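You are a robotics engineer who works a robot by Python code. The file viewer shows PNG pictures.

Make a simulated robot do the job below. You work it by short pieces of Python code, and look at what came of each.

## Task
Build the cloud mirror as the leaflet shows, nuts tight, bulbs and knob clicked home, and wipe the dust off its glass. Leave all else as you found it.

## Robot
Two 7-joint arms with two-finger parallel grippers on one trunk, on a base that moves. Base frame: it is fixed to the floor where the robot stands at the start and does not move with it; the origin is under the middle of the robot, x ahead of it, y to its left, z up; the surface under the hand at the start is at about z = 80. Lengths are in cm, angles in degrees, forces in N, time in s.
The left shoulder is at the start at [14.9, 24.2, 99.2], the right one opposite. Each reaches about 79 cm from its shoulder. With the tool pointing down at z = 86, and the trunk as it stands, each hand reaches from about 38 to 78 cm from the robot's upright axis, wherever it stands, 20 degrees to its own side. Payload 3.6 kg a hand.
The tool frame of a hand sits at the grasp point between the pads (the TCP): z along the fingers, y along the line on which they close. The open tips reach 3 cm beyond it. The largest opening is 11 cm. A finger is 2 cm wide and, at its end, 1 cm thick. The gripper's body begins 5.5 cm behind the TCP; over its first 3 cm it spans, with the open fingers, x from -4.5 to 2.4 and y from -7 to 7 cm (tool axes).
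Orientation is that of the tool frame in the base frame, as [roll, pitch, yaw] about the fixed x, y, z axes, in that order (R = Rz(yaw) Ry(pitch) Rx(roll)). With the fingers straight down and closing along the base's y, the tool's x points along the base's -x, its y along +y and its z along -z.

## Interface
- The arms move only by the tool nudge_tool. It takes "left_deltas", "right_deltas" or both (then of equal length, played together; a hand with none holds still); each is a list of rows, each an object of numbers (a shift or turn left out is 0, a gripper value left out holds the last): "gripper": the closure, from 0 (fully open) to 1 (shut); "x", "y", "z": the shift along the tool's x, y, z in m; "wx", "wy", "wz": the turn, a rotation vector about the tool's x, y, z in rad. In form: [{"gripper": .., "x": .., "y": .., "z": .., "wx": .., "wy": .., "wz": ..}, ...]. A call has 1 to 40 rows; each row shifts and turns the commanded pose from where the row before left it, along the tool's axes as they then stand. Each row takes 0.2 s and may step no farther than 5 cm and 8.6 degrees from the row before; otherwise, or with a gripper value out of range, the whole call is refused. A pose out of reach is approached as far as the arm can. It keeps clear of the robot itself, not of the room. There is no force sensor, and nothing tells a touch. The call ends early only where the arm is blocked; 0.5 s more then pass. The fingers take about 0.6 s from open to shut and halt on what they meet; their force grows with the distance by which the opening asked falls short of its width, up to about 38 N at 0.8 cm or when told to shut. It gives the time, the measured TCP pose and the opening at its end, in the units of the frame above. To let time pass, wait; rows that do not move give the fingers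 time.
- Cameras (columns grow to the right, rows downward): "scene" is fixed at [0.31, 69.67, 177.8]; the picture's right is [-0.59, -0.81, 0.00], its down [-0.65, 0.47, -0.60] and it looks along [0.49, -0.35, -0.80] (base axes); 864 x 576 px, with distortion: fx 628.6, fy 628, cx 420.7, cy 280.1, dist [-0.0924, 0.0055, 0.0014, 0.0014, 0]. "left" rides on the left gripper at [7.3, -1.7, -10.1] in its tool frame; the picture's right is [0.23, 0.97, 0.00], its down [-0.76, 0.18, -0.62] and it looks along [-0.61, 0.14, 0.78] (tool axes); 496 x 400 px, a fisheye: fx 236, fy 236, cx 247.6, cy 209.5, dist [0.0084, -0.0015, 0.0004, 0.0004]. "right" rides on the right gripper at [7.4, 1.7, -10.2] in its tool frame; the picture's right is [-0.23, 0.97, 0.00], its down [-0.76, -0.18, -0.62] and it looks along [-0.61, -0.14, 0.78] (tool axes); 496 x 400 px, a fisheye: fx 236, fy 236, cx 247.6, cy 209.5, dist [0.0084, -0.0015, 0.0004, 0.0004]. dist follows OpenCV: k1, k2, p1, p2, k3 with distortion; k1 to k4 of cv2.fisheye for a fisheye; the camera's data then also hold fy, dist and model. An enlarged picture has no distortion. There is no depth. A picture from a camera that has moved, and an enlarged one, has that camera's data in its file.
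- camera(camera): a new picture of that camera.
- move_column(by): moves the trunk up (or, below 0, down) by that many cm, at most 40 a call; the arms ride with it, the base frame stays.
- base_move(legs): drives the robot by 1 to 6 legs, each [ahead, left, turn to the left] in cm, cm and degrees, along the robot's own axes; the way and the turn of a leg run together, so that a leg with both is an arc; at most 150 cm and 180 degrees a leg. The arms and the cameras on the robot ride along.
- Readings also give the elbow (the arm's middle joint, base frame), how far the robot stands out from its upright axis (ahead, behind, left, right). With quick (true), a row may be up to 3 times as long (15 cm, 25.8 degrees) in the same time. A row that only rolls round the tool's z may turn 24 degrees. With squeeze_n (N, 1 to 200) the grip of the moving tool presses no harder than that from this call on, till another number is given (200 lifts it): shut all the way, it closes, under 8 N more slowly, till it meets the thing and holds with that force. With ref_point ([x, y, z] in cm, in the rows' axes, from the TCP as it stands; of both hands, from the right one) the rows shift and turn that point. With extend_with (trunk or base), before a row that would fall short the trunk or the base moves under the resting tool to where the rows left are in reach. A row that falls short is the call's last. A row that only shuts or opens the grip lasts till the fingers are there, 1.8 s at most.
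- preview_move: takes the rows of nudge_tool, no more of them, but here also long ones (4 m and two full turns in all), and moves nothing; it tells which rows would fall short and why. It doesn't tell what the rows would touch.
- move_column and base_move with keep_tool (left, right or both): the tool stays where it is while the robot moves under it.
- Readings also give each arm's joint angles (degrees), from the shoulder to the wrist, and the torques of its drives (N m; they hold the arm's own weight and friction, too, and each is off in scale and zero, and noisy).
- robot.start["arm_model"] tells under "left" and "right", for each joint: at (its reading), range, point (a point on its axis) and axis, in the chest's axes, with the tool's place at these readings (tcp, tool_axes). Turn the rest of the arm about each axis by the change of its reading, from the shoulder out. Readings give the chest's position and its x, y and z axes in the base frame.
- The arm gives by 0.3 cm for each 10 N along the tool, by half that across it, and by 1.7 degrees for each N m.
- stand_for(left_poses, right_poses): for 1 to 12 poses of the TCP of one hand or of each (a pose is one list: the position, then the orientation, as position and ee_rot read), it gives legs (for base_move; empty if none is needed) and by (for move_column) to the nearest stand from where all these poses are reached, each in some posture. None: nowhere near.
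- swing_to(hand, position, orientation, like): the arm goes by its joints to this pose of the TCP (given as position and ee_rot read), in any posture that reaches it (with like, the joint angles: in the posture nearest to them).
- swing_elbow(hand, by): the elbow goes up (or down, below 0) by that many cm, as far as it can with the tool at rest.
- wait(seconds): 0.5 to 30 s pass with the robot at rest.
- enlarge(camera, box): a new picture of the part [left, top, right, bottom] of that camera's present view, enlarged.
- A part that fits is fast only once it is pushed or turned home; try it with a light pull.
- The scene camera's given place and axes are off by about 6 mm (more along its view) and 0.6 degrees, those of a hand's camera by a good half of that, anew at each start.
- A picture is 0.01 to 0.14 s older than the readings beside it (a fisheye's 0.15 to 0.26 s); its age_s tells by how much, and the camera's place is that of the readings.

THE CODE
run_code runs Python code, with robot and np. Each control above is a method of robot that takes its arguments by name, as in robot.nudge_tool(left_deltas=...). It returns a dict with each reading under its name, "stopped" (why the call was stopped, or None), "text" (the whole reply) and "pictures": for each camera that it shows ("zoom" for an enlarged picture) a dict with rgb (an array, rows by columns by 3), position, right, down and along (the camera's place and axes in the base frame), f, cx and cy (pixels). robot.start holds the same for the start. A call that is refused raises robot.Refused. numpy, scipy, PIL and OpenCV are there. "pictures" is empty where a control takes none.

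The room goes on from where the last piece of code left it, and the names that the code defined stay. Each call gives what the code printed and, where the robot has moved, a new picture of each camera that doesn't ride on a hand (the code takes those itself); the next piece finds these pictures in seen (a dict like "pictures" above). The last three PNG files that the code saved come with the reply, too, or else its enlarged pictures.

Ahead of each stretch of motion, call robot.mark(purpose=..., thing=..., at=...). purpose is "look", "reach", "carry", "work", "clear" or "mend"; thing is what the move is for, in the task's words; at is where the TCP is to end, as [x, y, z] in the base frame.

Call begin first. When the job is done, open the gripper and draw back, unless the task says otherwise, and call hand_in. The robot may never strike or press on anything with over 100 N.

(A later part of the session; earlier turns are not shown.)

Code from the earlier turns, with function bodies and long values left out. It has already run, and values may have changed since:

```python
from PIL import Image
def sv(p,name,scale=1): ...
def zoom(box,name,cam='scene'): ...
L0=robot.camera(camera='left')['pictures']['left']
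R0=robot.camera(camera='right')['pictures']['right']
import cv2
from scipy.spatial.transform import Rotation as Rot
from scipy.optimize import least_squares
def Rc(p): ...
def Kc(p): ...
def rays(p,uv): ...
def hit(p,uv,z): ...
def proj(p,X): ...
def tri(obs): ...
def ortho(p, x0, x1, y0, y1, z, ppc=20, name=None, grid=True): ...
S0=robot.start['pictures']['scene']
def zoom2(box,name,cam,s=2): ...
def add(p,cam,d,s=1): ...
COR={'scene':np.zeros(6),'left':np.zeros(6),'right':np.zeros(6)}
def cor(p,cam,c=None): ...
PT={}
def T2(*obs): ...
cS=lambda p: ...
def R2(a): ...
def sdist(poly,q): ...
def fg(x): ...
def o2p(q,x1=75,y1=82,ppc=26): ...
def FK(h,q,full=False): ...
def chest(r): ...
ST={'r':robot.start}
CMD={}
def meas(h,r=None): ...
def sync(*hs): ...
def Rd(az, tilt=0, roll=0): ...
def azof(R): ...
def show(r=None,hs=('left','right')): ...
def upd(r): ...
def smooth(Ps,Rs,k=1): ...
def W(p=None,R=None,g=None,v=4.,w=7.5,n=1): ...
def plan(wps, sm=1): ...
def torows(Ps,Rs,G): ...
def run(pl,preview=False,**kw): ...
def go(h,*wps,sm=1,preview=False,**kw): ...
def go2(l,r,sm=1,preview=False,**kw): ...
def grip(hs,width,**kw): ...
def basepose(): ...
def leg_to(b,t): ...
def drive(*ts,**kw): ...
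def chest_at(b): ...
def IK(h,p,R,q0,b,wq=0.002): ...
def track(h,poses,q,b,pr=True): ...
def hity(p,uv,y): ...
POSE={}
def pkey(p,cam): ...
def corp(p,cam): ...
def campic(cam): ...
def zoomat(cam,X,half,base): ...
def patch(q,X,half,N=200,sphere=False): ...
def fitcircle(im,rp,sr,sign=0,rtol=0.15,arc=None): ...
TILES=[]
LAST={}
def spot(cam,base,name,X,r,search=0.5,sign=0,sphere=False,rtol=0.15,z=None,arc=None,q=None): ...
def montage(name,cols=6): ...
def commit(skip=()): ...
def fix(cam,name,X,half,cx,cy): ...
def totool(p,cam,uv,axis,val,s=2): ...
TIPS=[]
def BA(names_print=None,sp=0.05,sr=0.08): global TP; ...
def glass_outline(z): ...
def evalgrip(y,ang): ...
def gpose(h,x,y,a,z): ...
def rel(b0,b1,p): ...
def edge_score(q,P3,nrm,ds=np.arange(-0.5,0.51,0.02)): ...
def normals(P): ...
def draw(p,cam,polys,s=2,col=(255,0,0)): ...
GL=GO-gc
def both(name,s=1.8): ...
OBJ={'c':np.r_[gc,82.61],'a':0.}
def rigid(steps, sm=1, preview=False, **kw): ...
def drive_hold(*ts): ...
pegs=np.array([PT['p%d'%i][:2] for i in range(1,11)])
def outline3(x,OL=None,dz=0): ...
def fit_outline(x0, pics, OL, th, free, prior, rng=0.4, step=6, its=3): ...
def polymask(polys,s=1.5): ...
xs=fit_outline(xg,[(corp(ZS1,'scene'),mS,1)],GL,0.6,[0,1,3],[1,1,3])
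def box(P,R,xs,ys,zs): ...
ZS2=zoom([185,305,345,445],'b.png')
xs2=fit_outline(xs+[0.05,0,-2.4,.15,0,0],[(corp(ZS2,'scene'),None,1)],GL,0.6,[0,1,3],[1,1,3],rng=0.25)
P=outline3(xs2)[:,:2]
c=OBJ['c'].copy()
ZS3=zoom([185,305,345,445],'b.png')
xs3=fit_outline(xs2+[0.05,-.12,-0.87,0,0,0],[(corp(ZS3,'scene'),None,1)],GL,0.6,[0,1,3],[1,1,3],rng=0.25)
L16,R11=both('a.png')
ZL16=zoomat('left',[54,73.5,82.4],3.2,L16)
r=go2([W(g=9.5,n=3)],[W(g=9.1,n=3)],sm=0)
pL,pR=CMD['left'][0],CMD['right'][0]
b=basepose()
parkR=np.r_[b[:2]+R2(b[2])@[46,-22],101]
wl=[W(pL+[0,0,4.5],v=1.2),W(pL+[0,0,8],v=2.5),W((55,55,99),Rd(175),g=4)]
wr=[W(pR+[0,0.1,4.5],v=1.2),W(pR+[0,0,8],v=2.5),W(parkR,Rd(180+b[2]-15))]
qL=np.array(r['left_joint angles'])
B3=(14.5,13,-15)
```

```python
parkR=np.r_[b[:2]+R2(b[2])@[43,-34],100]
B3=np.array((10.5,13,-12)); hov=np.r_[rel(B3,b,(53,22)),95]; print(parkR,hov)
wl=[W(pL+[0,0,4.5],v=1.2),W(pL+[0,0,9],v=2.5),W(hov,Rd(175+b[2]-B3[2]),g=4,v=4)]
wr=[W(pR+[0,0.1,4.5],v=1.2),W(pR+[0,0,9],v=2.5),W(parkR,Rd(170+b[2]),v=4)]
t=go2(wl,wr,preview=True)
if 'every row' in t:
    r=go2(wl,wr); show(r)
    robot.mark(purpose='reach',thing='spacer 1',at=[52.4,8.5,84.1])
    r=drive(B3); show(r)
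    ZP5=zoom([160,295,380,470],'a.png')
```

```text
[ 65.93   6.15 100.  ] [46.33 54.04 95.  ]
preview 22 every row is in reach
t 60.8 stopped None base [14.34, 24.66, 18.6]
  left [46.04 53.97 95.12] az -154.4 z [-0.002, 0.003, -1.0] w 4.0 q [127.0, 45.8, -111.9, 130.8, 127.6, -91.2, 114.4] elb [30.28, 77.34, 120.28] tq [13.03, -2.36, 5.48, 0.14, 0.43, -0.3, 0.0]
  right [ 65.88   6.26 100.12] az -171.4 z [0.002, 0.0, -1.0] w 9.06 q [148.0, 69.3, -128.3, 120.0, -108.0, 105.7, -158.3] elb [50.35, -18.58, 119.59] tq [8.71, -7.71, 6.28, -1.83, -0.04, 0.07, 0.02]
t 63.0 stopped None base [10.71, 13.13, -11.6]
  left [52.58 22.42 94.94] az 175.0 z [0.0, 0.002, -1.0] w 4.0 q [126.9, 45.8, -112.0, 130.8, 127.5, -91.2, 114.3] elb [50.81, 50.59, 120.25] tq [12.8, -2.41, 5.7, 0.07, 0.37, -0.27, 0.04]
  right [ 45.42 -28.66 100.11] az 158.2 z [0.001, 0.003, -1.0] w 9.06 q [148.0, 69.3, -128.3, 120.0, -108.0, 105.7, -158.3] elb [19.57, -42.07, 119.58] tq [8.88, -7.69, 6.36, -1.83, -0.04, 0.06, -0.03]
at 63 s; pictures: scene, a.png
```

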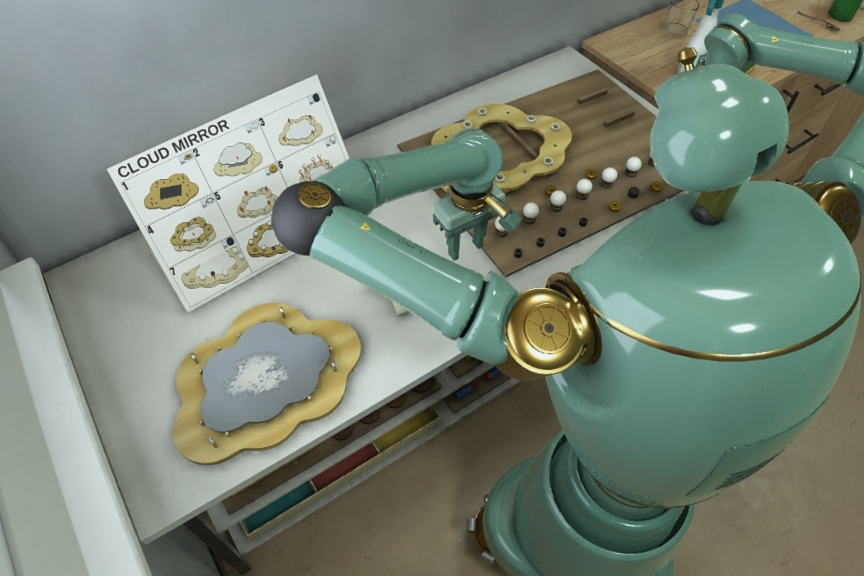

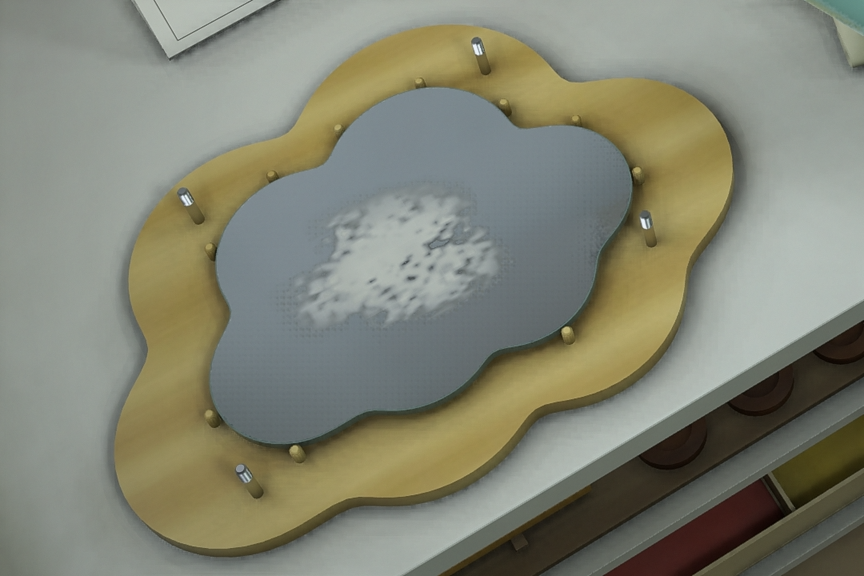

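```python
for n in 'ABCD': print(n,spot('scene',S0,n,PT[n],0.2,0.12,rtol=.1)-PT[n])
TILES.clear(); LAST.clear()
xs4=fit_outline(xs3,[(corp(ZP5,'scene'),None,1)],GL,0.6,[0,1,3],[1,1,3],rng=0.25); GP=outline3(xs4)[:,:2]
for n in 'ABCD':
    out=[]
    for az in range(130,240,10):
        R=Rd(az); A=np.r_[GP,np.concatenate([q+0.3*np.c_[np.cos(np.arange(12)*.52),np.sin(np.arange(12)*.52)] for q in pegs])]-PT[n][:2]
        a=np.abs(A@R[:2,0]); b_=np.abs(A@R[:2,1]); out.append((az,round(float(np.hypot(np.maximum(a-1,0),np.maximum(b_-2.2,0)).min()),2)))
    print(n,out)
SPEC={}
for n in 'ABCD': SPEC[n]=dict(r=0.2,rtol=.1,search=0.4)
for i in range(1,11): SPEC['p%d'%i]=dict(r=0.185,rtol=.1,search=0.35)
for i in range(1,5): SPEC['s%d'%i]=dict(r=0.36,sign=1,rtol=.08,search=0.4); SPEC['n%d'%i]=dict(r=0.35,rtol=.15,search=0.35)
for i in range(1,9): SPEC['b%d'%i]=dict(r=1.6,sphere=True,rtol=.05,search=0.5); SPEC['k%d'%i]=dict(r=1.05,rtol=.05,search=0.5)
for n in 'ABCD': SPEC['h'+n]=dict(r=0.37,sign=1,rtol=.05,search=0.45)
def visible(cam,base,X,margin=25):
    uv=proj(corp(base,cam),X)
    if not(margin<uv[0]<496-margin and 12<uv[1] and np.hypot(uv[0]-247.6,uv[1]-209.5)<250): return False
    line=(233+(uv[0]-105)*0.146) if cam=='left' else (268-(uv[0]-100)*0.14)
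    if uv[1]>line-12: return False
    P,R=meas(cam); w=ST['r'][cam+'_grip_width']/2
    for sg in (1,-1):
        c=np.array([P+R@[x,sg*y,z] for x in(-1.25,1.25) for y,z in((w-.25,3.3),(w+1.25,3.3),(w-.25,-5.5),(w+2.3,-5.5),(w+1.9,.7))])
        hull=cv2.convexHull(proj(cor(base,cam),c).astype('f4'))
        if cv2.pointPolygonTest(hull,(float(uv[0]),float(uv[1])),False)>=0: return False
    return True
def localize(cam,names,base=None,check=True,sp=0.2,sr=0.15):
    base=campic(cam) if base is None else base; obs=[]
    for n in names:
        if check and not visible(cam,base,PT[n]): continue
        if spot(cam,base,n,PT[n],**SPEC[n]) is not None: obs.append(LAST[(cam,n)])
    def f(c,raw=False):
        r=[]
        for z,_,n,uv in obs:
            q=cor(z,cam,COR[cam]+c); v=PT[n]-q['position']; e=np.cross(rays(q,uv)[0],v); r.append(np.linalg.norm(e) if raw else e/(0.015+0.001*np.linalg.norm(v)))
        return r if raw else np.r_[np.ravel(r),c/np.array([sr]*3+[sp]*3)]
    c=least_squares(f,np.zeros(6),loss='cauchy',f_scale=2).x
    POSE[pkey(base,cam)]=c
    q0=cor(base,cam); q1=corp(base,cam); P,R=meas(cam); dR=Rc(q1).T@Rc(q0)
    Pt=q1['position']+dR@(P-q0['position']); Rt=dR@R
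    print(cam,'true TCP',Pt,'(reading off by',P-Pt,') cmd',CMD[cam][0],{o[2]:round(float(e),2) for o,e in zip(obs,f(c,True))})
    return base,Pt,Rt
r=go('left',W(PT['s1']+[0,2,9],Rd(174),g=3.2),W(PT['s1']+[0,0,5.3],v=2)); show(r,['left'])
b_,Pt,Rt=localize('left',['s1','s2','s3','b1','b2']); sv(b_,'a.png',2); montage('b.png',5)
```

```text
A [-0. -0.  0.]
B [-0. -0.  0.]
C [ 0. -0.  0.]
D [ 0. -0.  0.]
fit [ 58.04  62.48  82.38 -86.45   0.     0.  ] [(285, 0.036)]
A [(130, 0.0), (140, 0.0), (150, 0.0), (160, 0.0), (170, 0.0), (180, 0.0), (190, 0.26), (200, 0.59), (210, 0.8), (220, 0.7), (230, 0.42)]
B [(130, 1.09), (140, 0.95), (150, 0.58), (160, 0.26), (170, 0.03), (180, 0.0), (190, 0.0), (200, 0.0), (210, 0.0), (220, 0.0), (230, 0.0)]
C [(130, 0.01), (140, 0.0), (150, 0.0), (160, 0.0), (170, 0.07), (180, 0.31), (190, 0.64), (200, 1.0), (210, 0.85), (220, 0.56), (230, 0.2)]
D [(130, 0.93), (140, 0.66), (150, 0.34), (160, 0.0), (170, 0.0), (180, 0.04), (190, 0.0), (200, 0.0), (210, 0.0), (220, 0.02), (230, 0.03)]
t 65.1 stopped None base [10.72, 13.15, -11.5]
  left [52.44  8.59 87.32] az 174.0 z [0.004, 0.005, -1.0] w 3.25 q [113.7, 17.1, -111.8, 112.1, 116.8, -81.9, 121.5] elb [55.96, 35.28, 116.33] tq [14.81, -0.46, 6.02, 0.71, 0.28, -0.24, -0.02]
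left true TCP [52.37  8.56 87.37] (reading off by [ 0.07  0.03 -0.05] ) cmd [52.4   8.55 87.22] {'s1': 0.01, 's2': 0.01, 's3': 0.01, 'b1': 0.02, 'b2': 0.01}
at 65 s; pictures: scene, a.png, b.png
```

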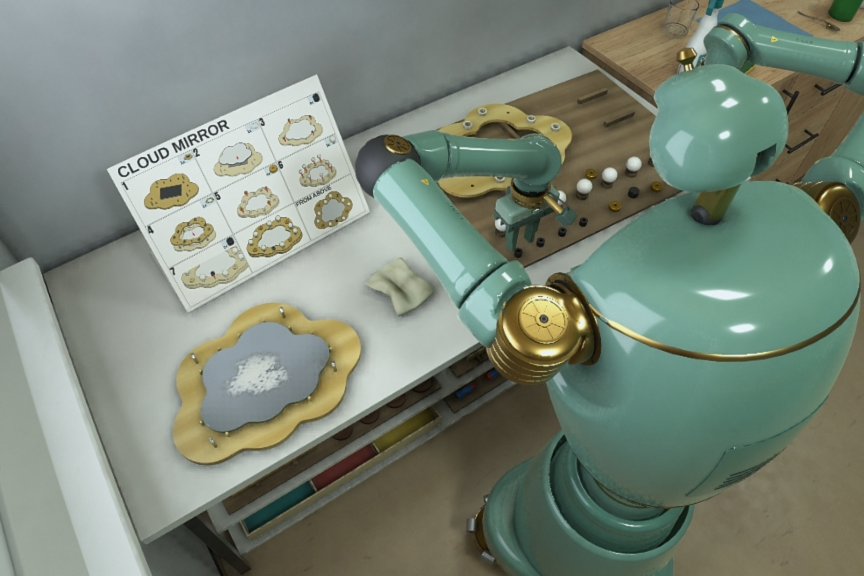

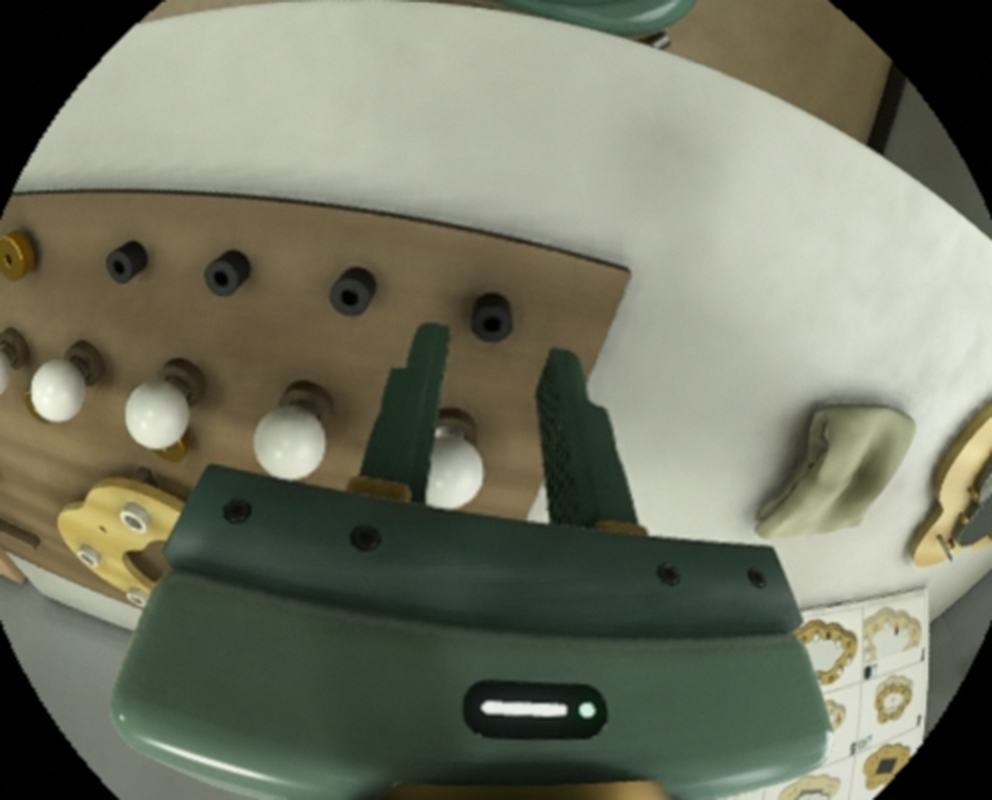

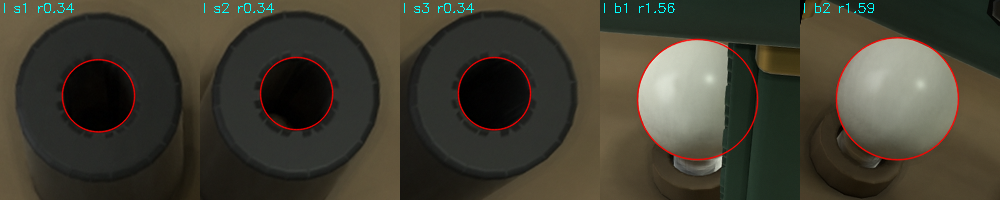

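```python
commit(skip=('l b1',))
def tipto(h,Pt,Rt,target):
    # commanded TCP that puts the fingertips' centre at target
    return CMD[h][0]+np.array(target)-(Pt+3*Rt[:,2])
def camtool(cam,base):
    # picture with its camera expressed in the tool frame (nominal mount + calibration)
    P,R=meas(cam); q=cor(base,cam); return q,P,R
HELD={}
def held_spot(cam,name,ztool,r,**kw):
    # centre of a held round part, in the tool frame
    base=campic(cam); P,R=meas(cam); X=P+R@np.array([0,0,ztool]); half=r*1.25+kw.get('search',.4)+.1
    z=zoomat(cam,X,half,base); Y=spot(cam,base,name,X,r,z=z,q=cor(z,cam),**kw); o=LAST.pop((cam,name)); return R.T@(Y-P),o
p=tipto('left',Pt,Rt,np.r_[PT['s1'][:2],81.05])
r=go('left',W(p,v=1.0),W(g=0,n=3),squeeze_n=12); show(r,['left'])
b_,Pt,Rt=localize('left',['s2','s3','s4','b2','b3']); LAST.clear()
zt=float((Rt.T@(PT['s1']-Pt))[2]); print('top of spacer in tool z',zt)
print(held_spot('left','sp',zt,0.35,sign=1,rtol=.08,search=.3)[0])
sv(b_,'a.png',2); montage('b.png',6)
```

```text
t 67.3 stopped None base [10.73, 13.15, -11.5]
  left [52.58  8.59 84.04] az 174.0 z [0.0, 0.003, -1.0] w 1.55 q [109.5, 16.6, -113.8, 110.5, 111.6, -79.7, 121.3] elb [56.45, 35.16, 114.0] tq [15.23, -0.46, 4.76, 1.9, 0.76, -0.31, 0.07]
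left true TCP [52.52  8.54 83.99] (reading off by [0.06 0.05 0.05] ) cmd [52.42  8.54 83.9 ] {'s2': 0.0, 's3': 0.01, 's4': 0.01}
top of spacer in tool z 2.0738583452100747
[0.15 0.11 2.07]
at 67 s; pictures: scene, a.png, b.png
```

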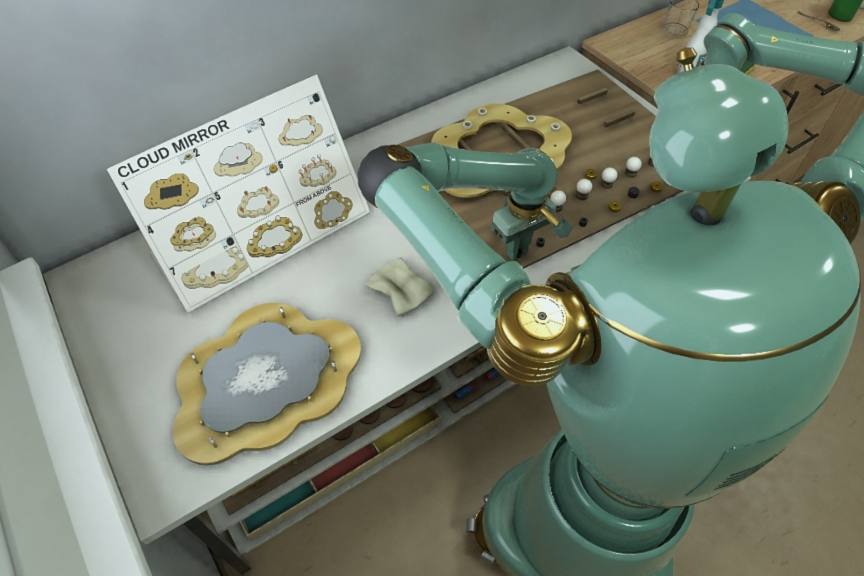

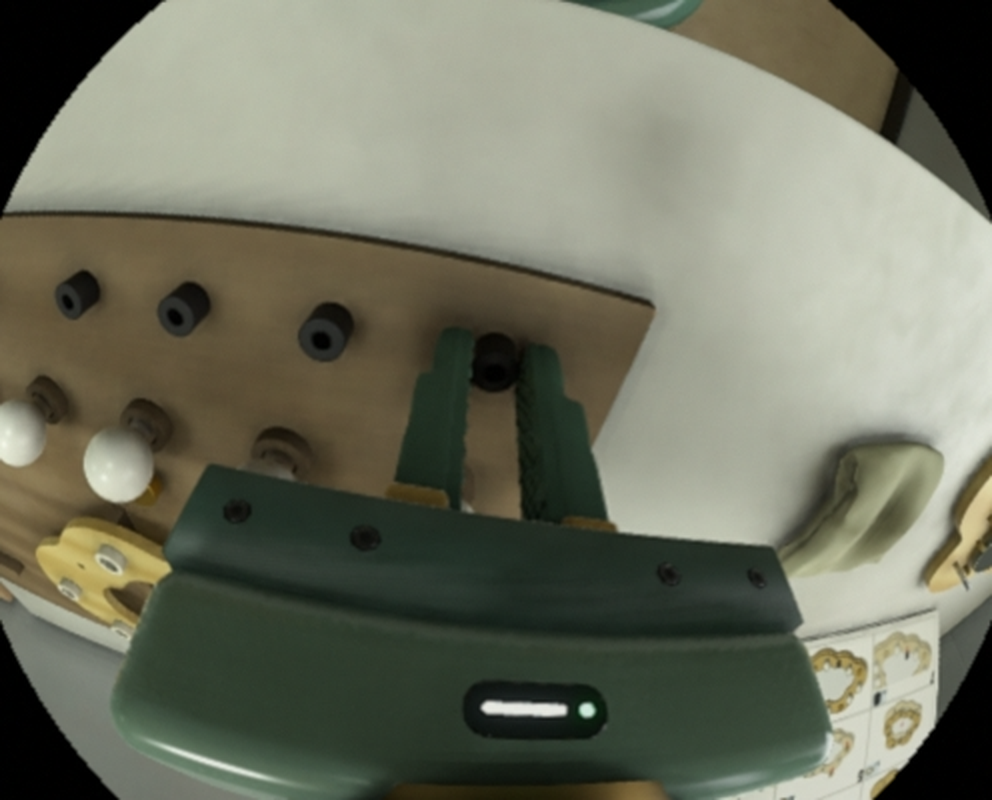

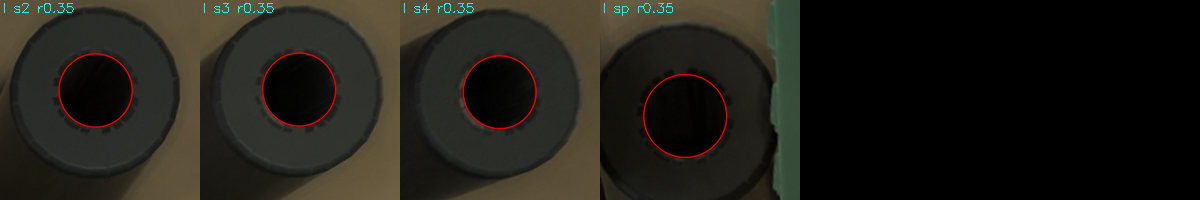

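```python
P,R=meas('left'); print('cam in tool',R.T@(b_['position']-P))
robot.mark(purpose='carry',thing='spacer 1 to the near-right stud',at=[51.5,51.6,84.7])
HELD['left']=np.array([0.15,0.11,2.07])
def over(h,X,R,gap,length):
    # TCP that puts the held part's lower end gap above X
    return np.array(X)+[0,0,gap]-R@(HELD[h]+[0,0,length])
R=Rd(210); p=over('left',PT['A'],R,2.0,1.3)
r=go('left',W(CMD['left'][0]+[0,0,2.5],v=1.0),W(CMD['left'][0]+[1,3,7.5],v=3),W(p+[0,-3,2],R),W(p,v=2)); show(r,['left'])
b_,Pt,Rt=localize('left',['A','B','C','p1','p2','p3','p4','p5']); LAST.clear()
HELD['left'],_=held_spot('left','sp',2.07,0.35,sign=1,rtol=.08,search=.3); print(HELD['left'])
e=PT['A']-(Pt+Rt@(HELD['left']+[0,0,1.3])); print('to go',e,'tilt',Rt[:,2].round(4).tolist())
sv(b_,'a.png',2); montage('b.png',6)
```

```text
cam in tool [ 7.28 -1.62 -9.94]
t 72.3 stopped None base [10.72, 13.15, -11.5]
  left [51.6  51.68 89.88] az -149.7 z [0.001, 0.005, -1.0] w 1.53 q [132.6, 106.6, -119.2, 129.0, 122.2, -116.7, 105.3] elb [26.73, 66.05, 106.85] tq [4.78, -7.33, 5.86, 2.12, 0.41, -0.36, 0.06]
left true TCP [51.74 51.68 89.66] (reading off by [-0.14  0.    0.22] ) cmd [51.69 51.56 89.77] {'A': 0.02, 'p1': 0.01, 'p2': 0.03, 'p3': 0.0}
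[0.1  0.07 2.07]
to go [-0.11 -0.12 -1.89] tilt [0.0011, 0.0048, -1.0]
at 72 s; pictures: scene, a.png, b.png
```

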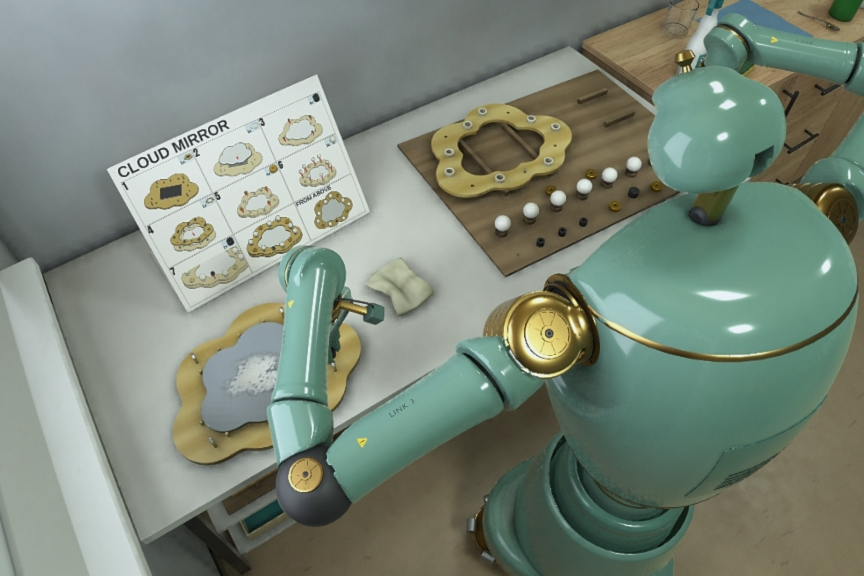

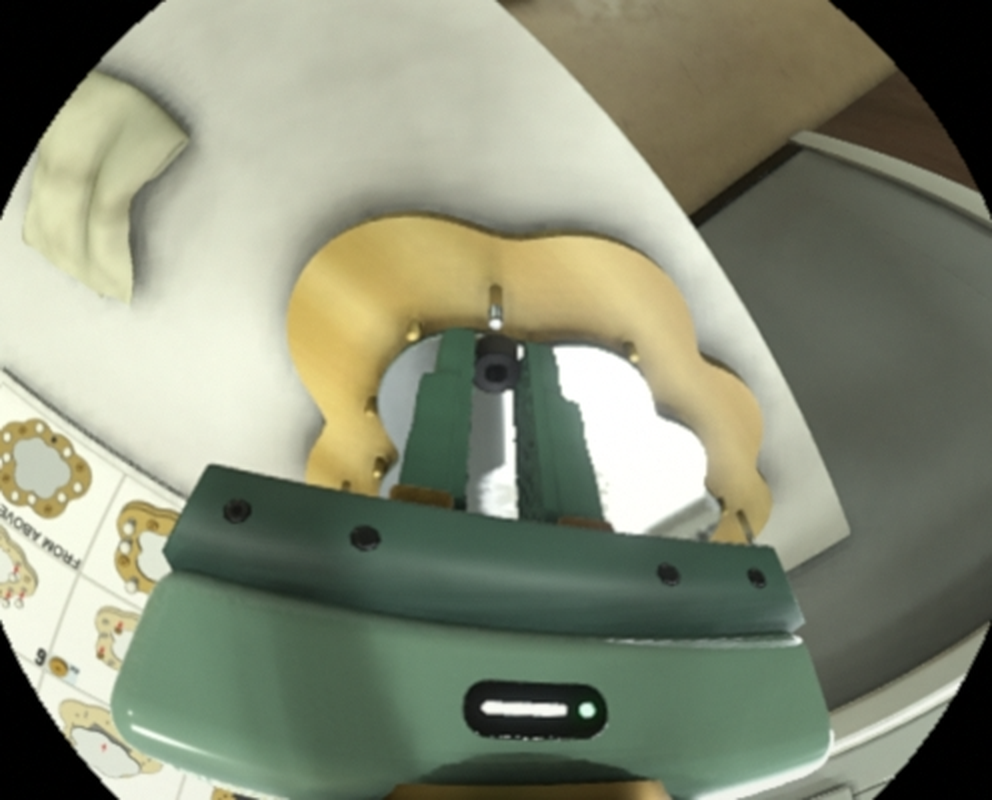

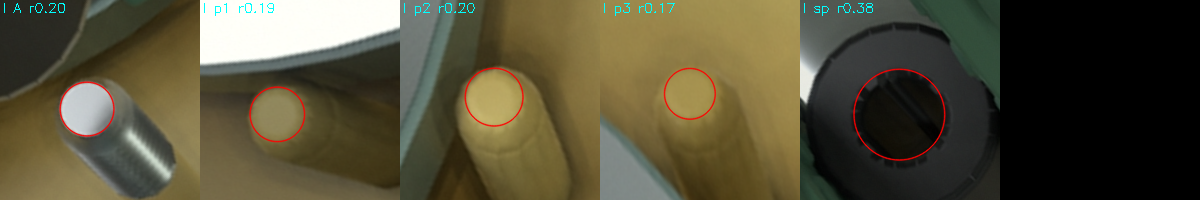

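```python
for i in range(2):
    rr=robot.camera(camera='left'); print(rr.keys() if i==0 else '',rr.get('left_position'),ST['r']['left_position'],rr['pictures']['left']['position'])
P,R=meas('left'); print(R.T@(b_['position']-P),(Rc(b_)@R).round(4).tolist())
for t in TIPS[::4]: print(t[2],t[1].round(4).tolist())
rr=robot.camera(camera='right')['pictures']['right']; P,R=meas('right'); print(R.T@(rr['position']-P),(Rc(rr)@R).round(4).tolist())
for p,cam in ((L0,'left'),(R0,'right')):
    P,R=meas(cam,robot.start); print(R.T@(p['position']-P),(Rc(p)@R).round(4).tolist())
```

```text
dict_keys(['stopped', 'text', 'taken', 'pictures']) None [51.6, 51.68, 89.88] [46.1  46.46 99.94]
 None [51.6, 51.68, 89.88] [46.1  46.46 99.94]
[  7.35  -1.7  -10.09] [[0.226, 0.9742, 0.001], [-0.7627, 0.1775, -0.6218], [-0.6059, 0.1398, 0.7831]]
[ 7.21 -1.71 -9.93] [[0.2241, 0.9746, 0.0008], [-0.7633, 0.176, -0.6216], [-0.6059, 0.1387, 0.7834]]
[  7.3    1.89 -10.06] [[-0.2259, 0.9742, -0.0017], [-0.7612, -0.1776, -0.6238], [-0.608, -0.1396, 0.7816]]
[  7.59   1.79 -10.09] [[-0.2291, 0.9734, 0.0002], [-0.7603, -0.1788, -0.6246], [-0.6079, -0.1433, 0.781]]
[ 7.13 -1.72 -9.9 ] [[0.2265, 0.974, 0.0023], [-0.7626, 0.1788, -0.6217], [-0.6059, 0.1391, 0.7833]]
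[  7.45   1.91 -10.03] [[-0.2288, 0.9734, 0.001], [-0.7625, -0.1786, -0.6219], [-0.6053, -0.143, 0.7831]]
at 72 s; pictures: none, as the robot has not moved
```

```python
def orth(M): U,_,V=np.linalg.svd(np.array(M,float)); return U@V
TN={'left':(orth([[0.2255,0.9743,0.001],[-0.7629,0.1774,-0.6217],[-0.6059,0.1392,0.7833]]),np.array([7.27,-1.70,-10.03])),
    'right':(orth([[-0.2279,0.9737,0],[-0.7613,-0.1783,-0.6234],[-0.6071,-0.142,0.7819]]),np.array([7.42,1.78,-10.13]))}
TIPS=[(t[0],TN[list(COR)[t[0]]][0],TN[list(COR)[t[0]]][1],t[3],t[4],t[5]) for t in TIPS]
BA(['A','B','C','D','p1','s2','b1','hA','hC'],sp=0.1,sr=0.1)
def toolof(p,cam,c=None):
    q=cor(p,cam,POSE.get(pkey(p,cam),np.zeros(6)) if c is None else c); R=Rc(q).T@TN[cam][0]; return q['position']-R@TN[cam][1],R
def localize(cam,names,base=None,check=True,sp=0.12,sr=0.12):
    base=campic(cam) if base is None else base; obs=[]; POSE.pop(pkey(base,cam),None)
    for n in names:
        if check and not visible(cam,base,PT[n]): continue
        if spot(cam,base,n,PT[n],**SPEC[n]) is not None: obs.append(LAST[(cam,n)])
    Pm=meas(cam)[0]
    def f(c,raw=False):
        r=[]
        for z,_,n,uv in obs:
            q=cor(z,cam,COR[cam]+c); v=PT[n]-q['position']; e=np.cross(rays(q,uv)[0],v); r.append(np.linalg.norm(e) if raw else e/(0.015+0.001*np.linalg.norm(v)))
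        return r if raw else np.r_[np.ravel(r),c/np.array([sr]*3+[sp]*3),(toolof(base,cam,c)[0]-Pm)/0.15]
    c=least_squares(f,np.zeros(6),loss='cauchy',f_scale=2).x
    POSE[pkey(base,cam)]=c; Pt,Rt=toolof(base,cam)
    print(cam,'true TCP',Pt,'reading-true',Pm-Pt,'cmd-true',CMD[cam][0]-Pt,'z',Rt[:,2].round(3).tolist(),{o[2]:round(float(e),2) for o,e in zip(obs,f(c,True))})
    return base,Pt,Rt
def held_spot(cam,name,ztool,r,base=None,at=(0,0),**kw):
    base=campic(cam) if base is None else base; P,R=toolof(base,cam); X=P+R@np.array([at[0],at[1],ztool])
    Y=spot(cam,base,name,X,r,**kw); LAST.pop((cam,name)); return R.T@(Y-P)
b_,Pt,Rt=localize('left',['A','B','C','p1','p2','p3','p4','p5']); LAST.clear()
for zt in (1.95,2.07):
    H=held_spot('left','sp',zt,0.8,rtol=.04,search=.3); print(H,held_spot('left','sp',zt,0.35,sign=1,rtol=.05,search=.3))
    print('to go',PT['A']-(Pt+Rt@(H+[0,0,1.3])))
montage('b.png',8)
```

```text
{'scene': [0.22, 0.2, -0.17, -0.33, 0.42, -0.3], 'left': [0.48, -0.02, 0.04, 0.04, -0.45, -0.92], 'right': [0.1, 0.03, 0.35, 0.05, -0.1, -0.31]} tips [0.97 5.55 3.  ] 0.01
pose dev rms [0.02 0.03 0.03 0.05 0.06 0.04] max [0.04 0.09 0.07 0.09 0.13 0.07]
A [51.48 51.56 84.4 ] [0.]
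B [66.54 53.42 84.47] [0.01 0.  ]
C [67.3  70.73 84.4 ] [0.]
D [51.11 74.81 84.38] [0.01 0.  ]
p1 [49.12 58.03 82.36] [0.]
s2 [51.83  3.08 81.89] [0.   0.01 0.01 0.01 0.01 0.01 0.01]
b1 [58.83  7.34 83.55] [0.   0.02 0.03 0.01 0.02 0.01 0.03 0.  ]
hA [ 70.13 -18.11  82.89] [0.   0.01 0.   0.01]
hC [87.15 -0.03 82.91] [0.01 0.   0.01]
left true TCP [51.6  51.64 89.78] reading-true [-0.    0.04  0.1 ] cmd-true [ 0.08 -0.08 -0.01] z [0.001, 0.005, -1.0] {'A': 0.03, 'p1': 0.02, 'p2': 0.04, 'p3': 0.01}
[0.2  0.01 1.95] [ 0.19 -0.    1.95]
to go [ 0.05  0.   -2.13]
[0.12 0.03 2.07] [0.11 0.01 2.07]
to go [-0.01 -0.05 -2.01]
at 72 s; pictures: b.png
```

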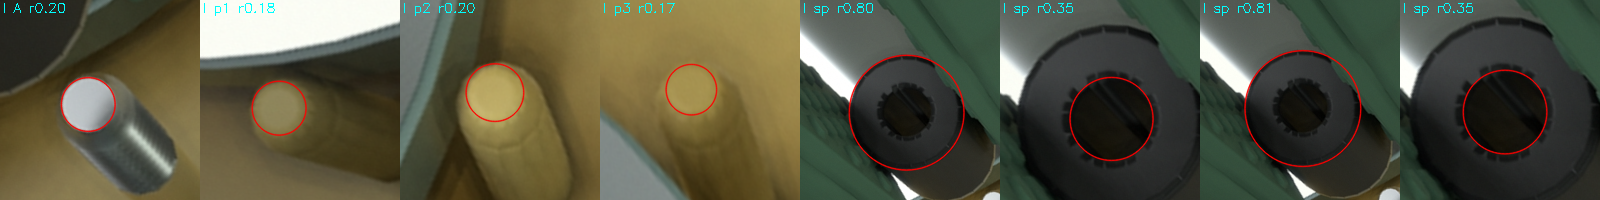

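```python
HELD['left']=np.array([0.17,0.01,1.99])
robot.mark(purpose='carry',thing='spacer 1 onto the near-right stud',at=[51.6,51.6,84.6])
p0=CMD['left'][0].copy()
r=go('left',W(p0+[0.03,-0.01,-1.5],v=0.8),W(p0+[0.03,-0.01,-2.65],v=0.35)); show(r,['left'])
b_,Pt,Rt=localize('left',['p1','p2','p3','p4']); LAST.clear()
print(held_spot('left','sp',1.99,0.35,sign=1,rtol=.05,search=.3))
sv(zoomat('left',Pt+[0,0,-2.5],2.5,b_),'a.png',1.6); montage('b.png',6)
```

```text
t 74.3 stopped None base [10.73, 13.15, -11.5]
  left [51.81 51.59 87.57] az -149.7 z [0.004, 0.004, -1.0] w 1.52 q [131.6, 106.3, -123.4, 128.2, 116.0, -110.4, 101.8] elb [26.66, 66.12, 106.58] tq [3.08, -5.76, 2.8, 1.63, 0.5, -0.22, 0.01]
left true TCP [51.76 51.57 87.54] reading-true [0.05 0.02 0.03] cmd-true [-0.04 -0.02 -0.42] z [0.005, 0.007, -1.0] {'p1': 0.02, 'p3': 0.02}
[0.03 0.   1.99]
at 74 s; pictures: scene, a.png, b.png
```

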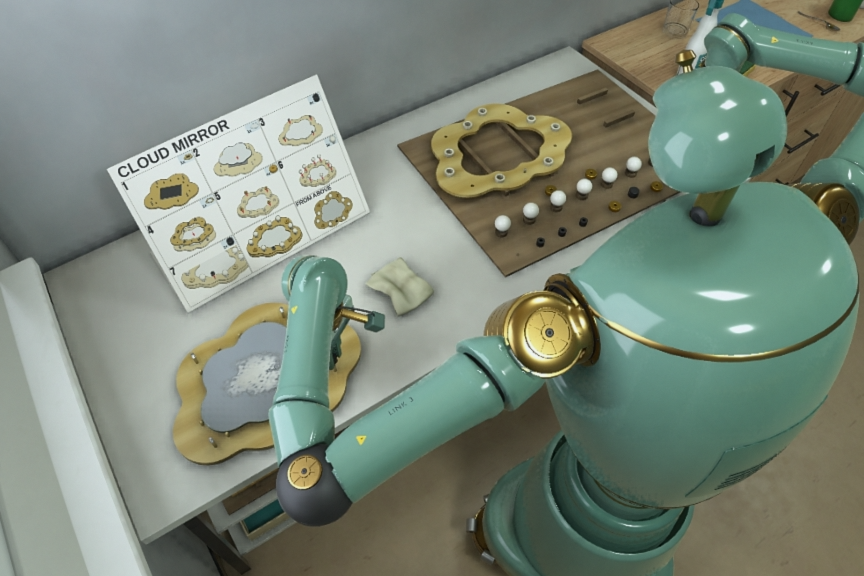

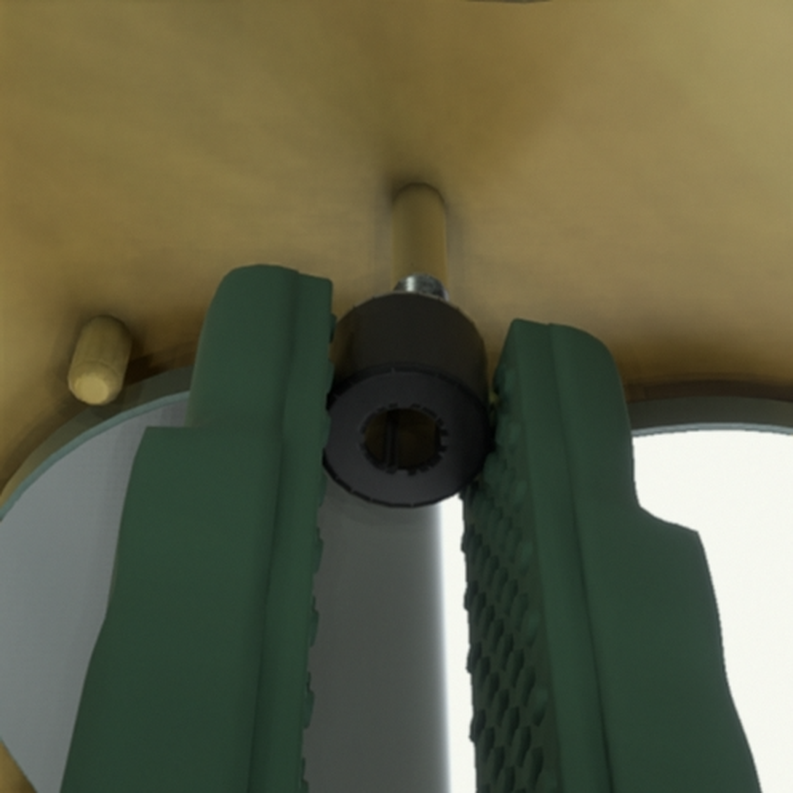

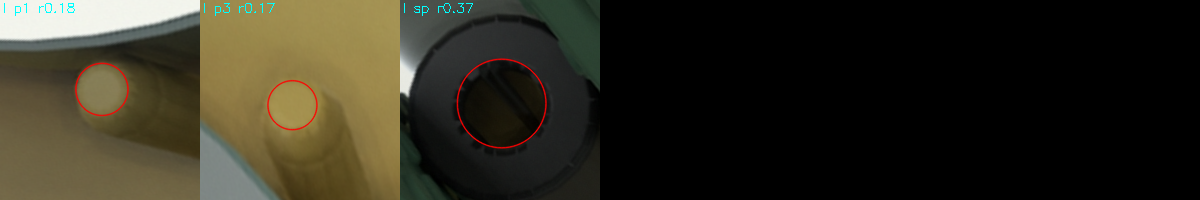

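```python
robot.mark(purpose='mend',thing='spacer 1 onto the near-right stud',at=[51.5,51.6,87.6])
p1=CMD['left'][0].copy()
r=go('left',W(p1+[-0.03,0.01,0.45],v=0.3),W(p1+[-0.14,0.05,0.5],v=0.1)); show(r,['left'])
b_,Pt,Rt=localize('left',['p1','p2','p3','p4'],check=False); LAST.clear()
H=held_spot('left','sp',1.95,0.8,rtol=.04,search=.3); print(H,'to go',PT['A']-(Pt+Rt@(H+[0,0,1.3])))
z=zoomat('left',Pt+[0,0,-3],2.5,b_)
def ring(c,r,R=np.eye(3),n=24): a=np.arange(n)*2*np.pi/n; return np.array(c)+np.c_[r*np.cos(a),r*np.sin(a),np.zeros(n)]@R.T
Image.fromarray(draw(z,'left',[ring(PT['A']-[0,0,3.15],.3),ring(PT['A']-[0,0,1.1],.3),ring(Pt+Rt@(H+[0,0,1.3]),.8),ring(Pt+Rt@H,.8)])).save('a.png'); montage('b.png',6)
```

```text
t 75.6 stopped None base [10.72, 13.15, -11.5]
  left [51.63 51.63 87.8 ] az -149.7 z [0.001, 0.005, -1.0] w 1.56 q [131.2, 106.7, -122.4, 128.5, 116.7, -111.2, 102.1] elb [26.43, 65.91, 106.68] tq [5.1, -6.13, 5.68, 1.67, 0.44, -0.35, -0.01]
left true TCP [51.6  51.61 87.72] reading-true [0.03 0.02 0.08] cmd-true [-0.02 -0.02 -0.1 ] z [0.002, 0.005, -1.0] {'p1': 0.02, 'p2': 0.03, 'p3': 0.02, 'p4': 0.37}
[0.05 0.04 1.95] to go [-0.06 -0.07 -0.07]
at 76 s; pictures: scene, a.png, b.png
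```

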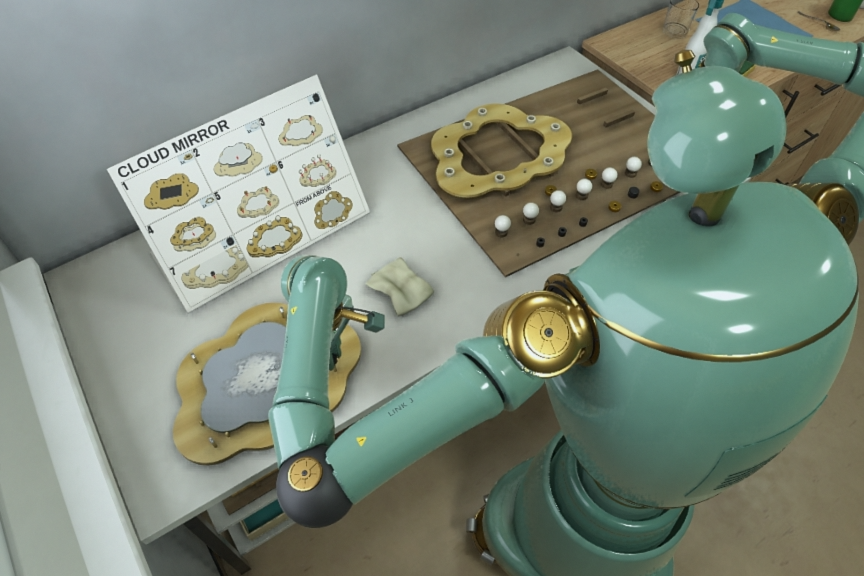

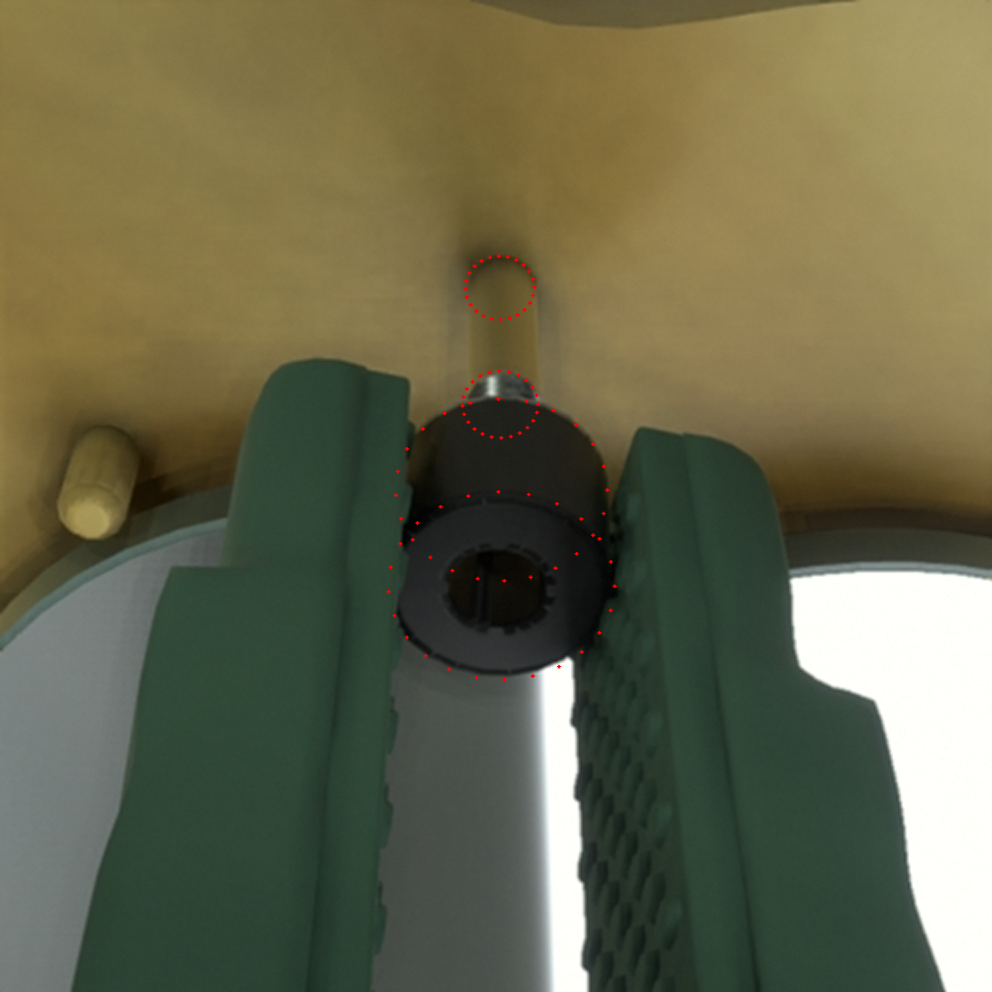

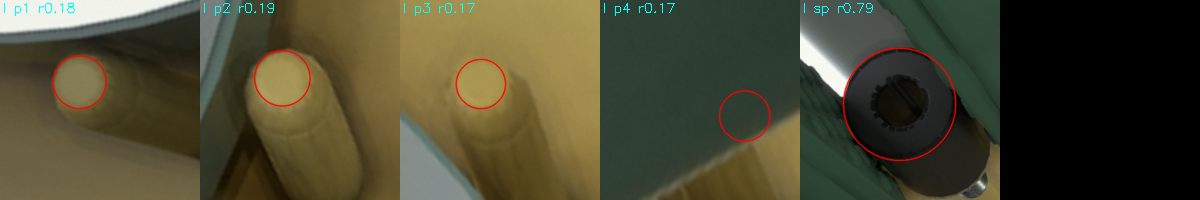

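```python
zs=zoomat('scene',PT['s3'],2,S0)
im=draw(zs,'scene',[ring(PT['s3'],.8),ring(PT['s3']-[0,0,1.3],.8)],1.2); 
u=proj(corp(zs,'scene'),PT['s3'])*1.2; im=im[int(u[1])-110:int(u[1])+130,int(u[0])-120:int(u[0])+120]
Image.fromarray(im).resize((720,720),Image.BICUBIC).save('a.png')
z=zoomat('left',Pt+[0,0,-2.7],1.3,b_); q=corp(z,'left')
im=np.clip((np.asarray(z['rgb'])/255.)**0.55*255,0,255).astype('uint8'); zz=dict(z); zz['rgb']=im; sv(zz,'b.png',2); ZSP=z
print(held_spot('left','sp',1.99,0.35,sign=1,rtol=.03,search=.3)); TILES.clear()
```

```text
[-0.02  0.02  1.99]
at 76 s; pictures: a.png, b.png
```

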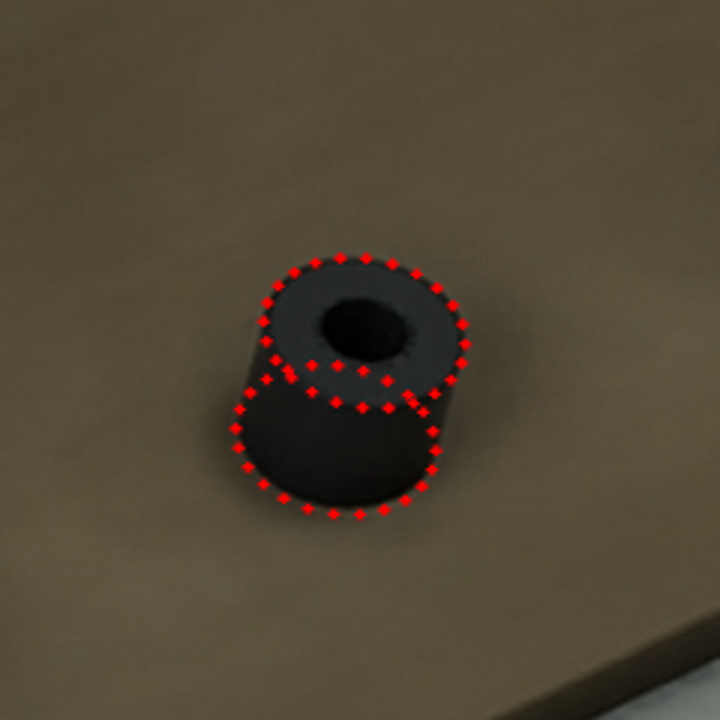

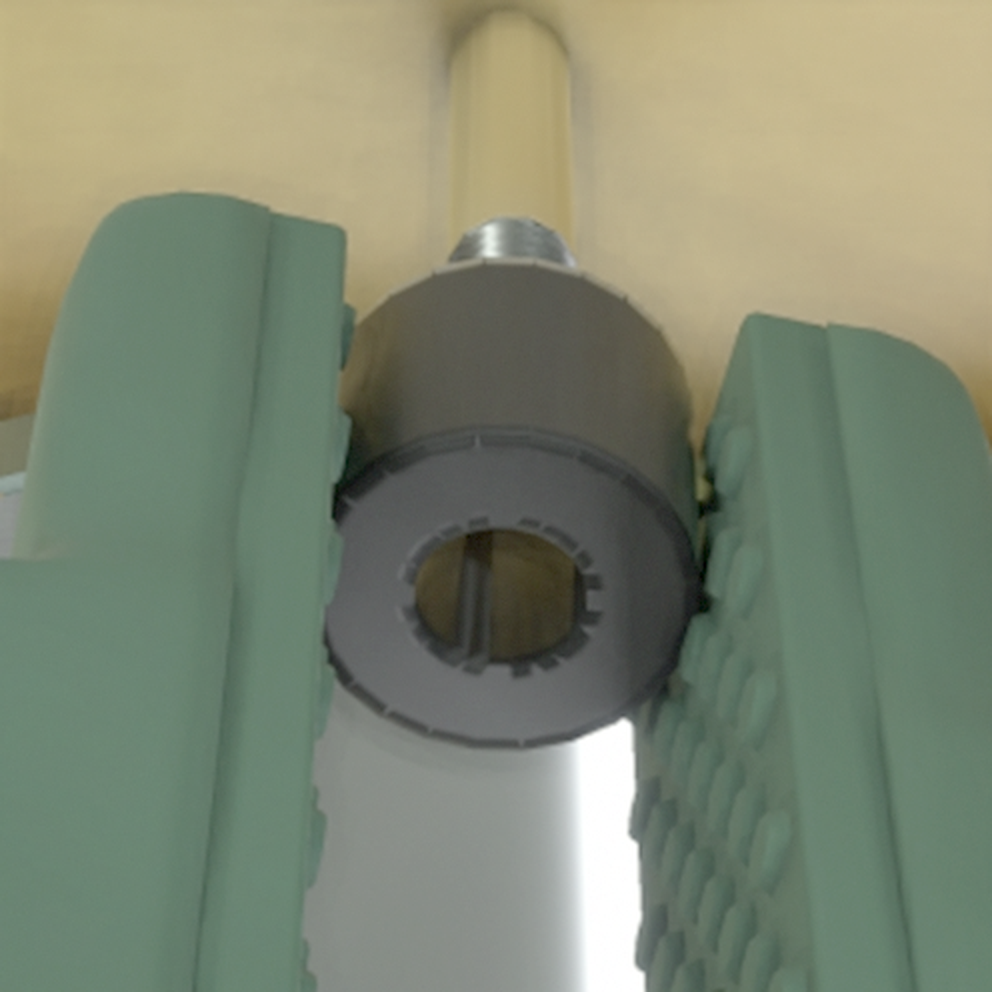

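```python
q=corp(ZSP,'left'); P,R=toolof(ZSP,'left')
def model(x):
    Rs=R@Rot.from_euler('y',x[3],degrees=True).as_matrix(); c=P+R@x[:3]; o=[]
    rg=lambda r,dz:(proj(q,ring(c+Rs[:,2]*dz,r,Rs,180))+.5)*2-.5
    a=rg(.8,0.04); b=rg(.8,x[4]-.04); h=rg(.35,.04); t=rg(.76,0)
    return np.array([a[:,0].min(),a[:,0].max(),max(a[:,1].max(),t[:,1].max()),a[:,1].min(),b[:,1].min(),t[:,1].min()])
obs=np.array([325,699,749,429,257,447])
for L in (1.25,1.3):
    s=least_squares(lambda x:np.r_[model(np.r_[x,L])-obs,(x[2]-1.9)/.15],[0,0,2,0]); Rs=R@Rot.from_euler('y',s.x[3],degrees=True).as_matrix()
    bot=P+R@s.x[:3]+Rs[:,2]*L; print(L,s.x,s.fun.round(1),'bottom',bot,'to go (tool axes)',R.T@(PT['A']-bot))
print('stud base near edge',hit(q,(255,5.5),81.22),PT['A'][:2]+0.3*R[:2,0])
```

```text
1.25 [-0.02  0.08  2.06  4.59] [-9.6  9.5 -8.   2.   7.6 -1.7  1.1] bottom [51.5  51.66 84.42] to go (tool axes) [ 0.06 -0.07  0.01]
1.3 [-0.09  0.09  2.15  3.75] [-8.1  8.1 -6.7  2.2  6.  -1.6  1.7] bottom [51.56 51.71 84.27] to go (tool axes) [ 0.14 -0.09 -0.13]
stud base near edge [51.25 51.4  81.22] [51.22 51.41]
at 76 s; pictures: none, as the robot has not moved
```

```python
robot.mark(purpose='carry',thing='spacer 1 onto the near-right stud',at=[51.6,51.6,84.6])
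p1=CMD['left'][0].copy()
r=go('left',W(p1+[-0.04,0.0,-0.6],v=0.2)); show(r,['left'])
b_,Pt,Rt=localize('left',['p1','p2','p3'],check=False); LAST.clear()
print(held_spot('left','sp',1.99,0.35,sign=1,rtol=.03,search=.3)); TILES.clear()
def close(cam,X,half,name,base=None,g=0.6):
    z=zoomat(cam,X,half,base or campic(cam)); zz=dict(z); zz['rgb']=np.clip((np.asarray(z['rgb'])/255.)**g*255,0,255).astype('uint8'); sv(zz,name,1.6); return z
close('left',Pt+[0,0,-2.7],1.5,'a.png',b_);
```

```text
t 76.9 stopped None base [10.73, 13.15, -11.5]
  left [51.52 51.51 87.13] az -149.7 z [0.001, 0.005, -1.0] w 1.56 q [130.9, 106.6, -123.6, 128.5, 115.1, -109.6, 101.5] elb [26.43, 65.91, 106.68] tq [5.04, -6.68, 5.79, 2.55, 0.49, -0.25, 0.0]
left true TCP [51.56 51.65 87.16] reading-true [-0.04 -0.14 -0.03] cmd-true [-0.02 -0.06 -0.14] z [0.003, 0.007, -1.0] {'p1': 0.01, 'p2': 0.02, 'p3': 0.02}
[-0.02  0.01  1.99]
at 77 s; pictures: scene, a.png
```

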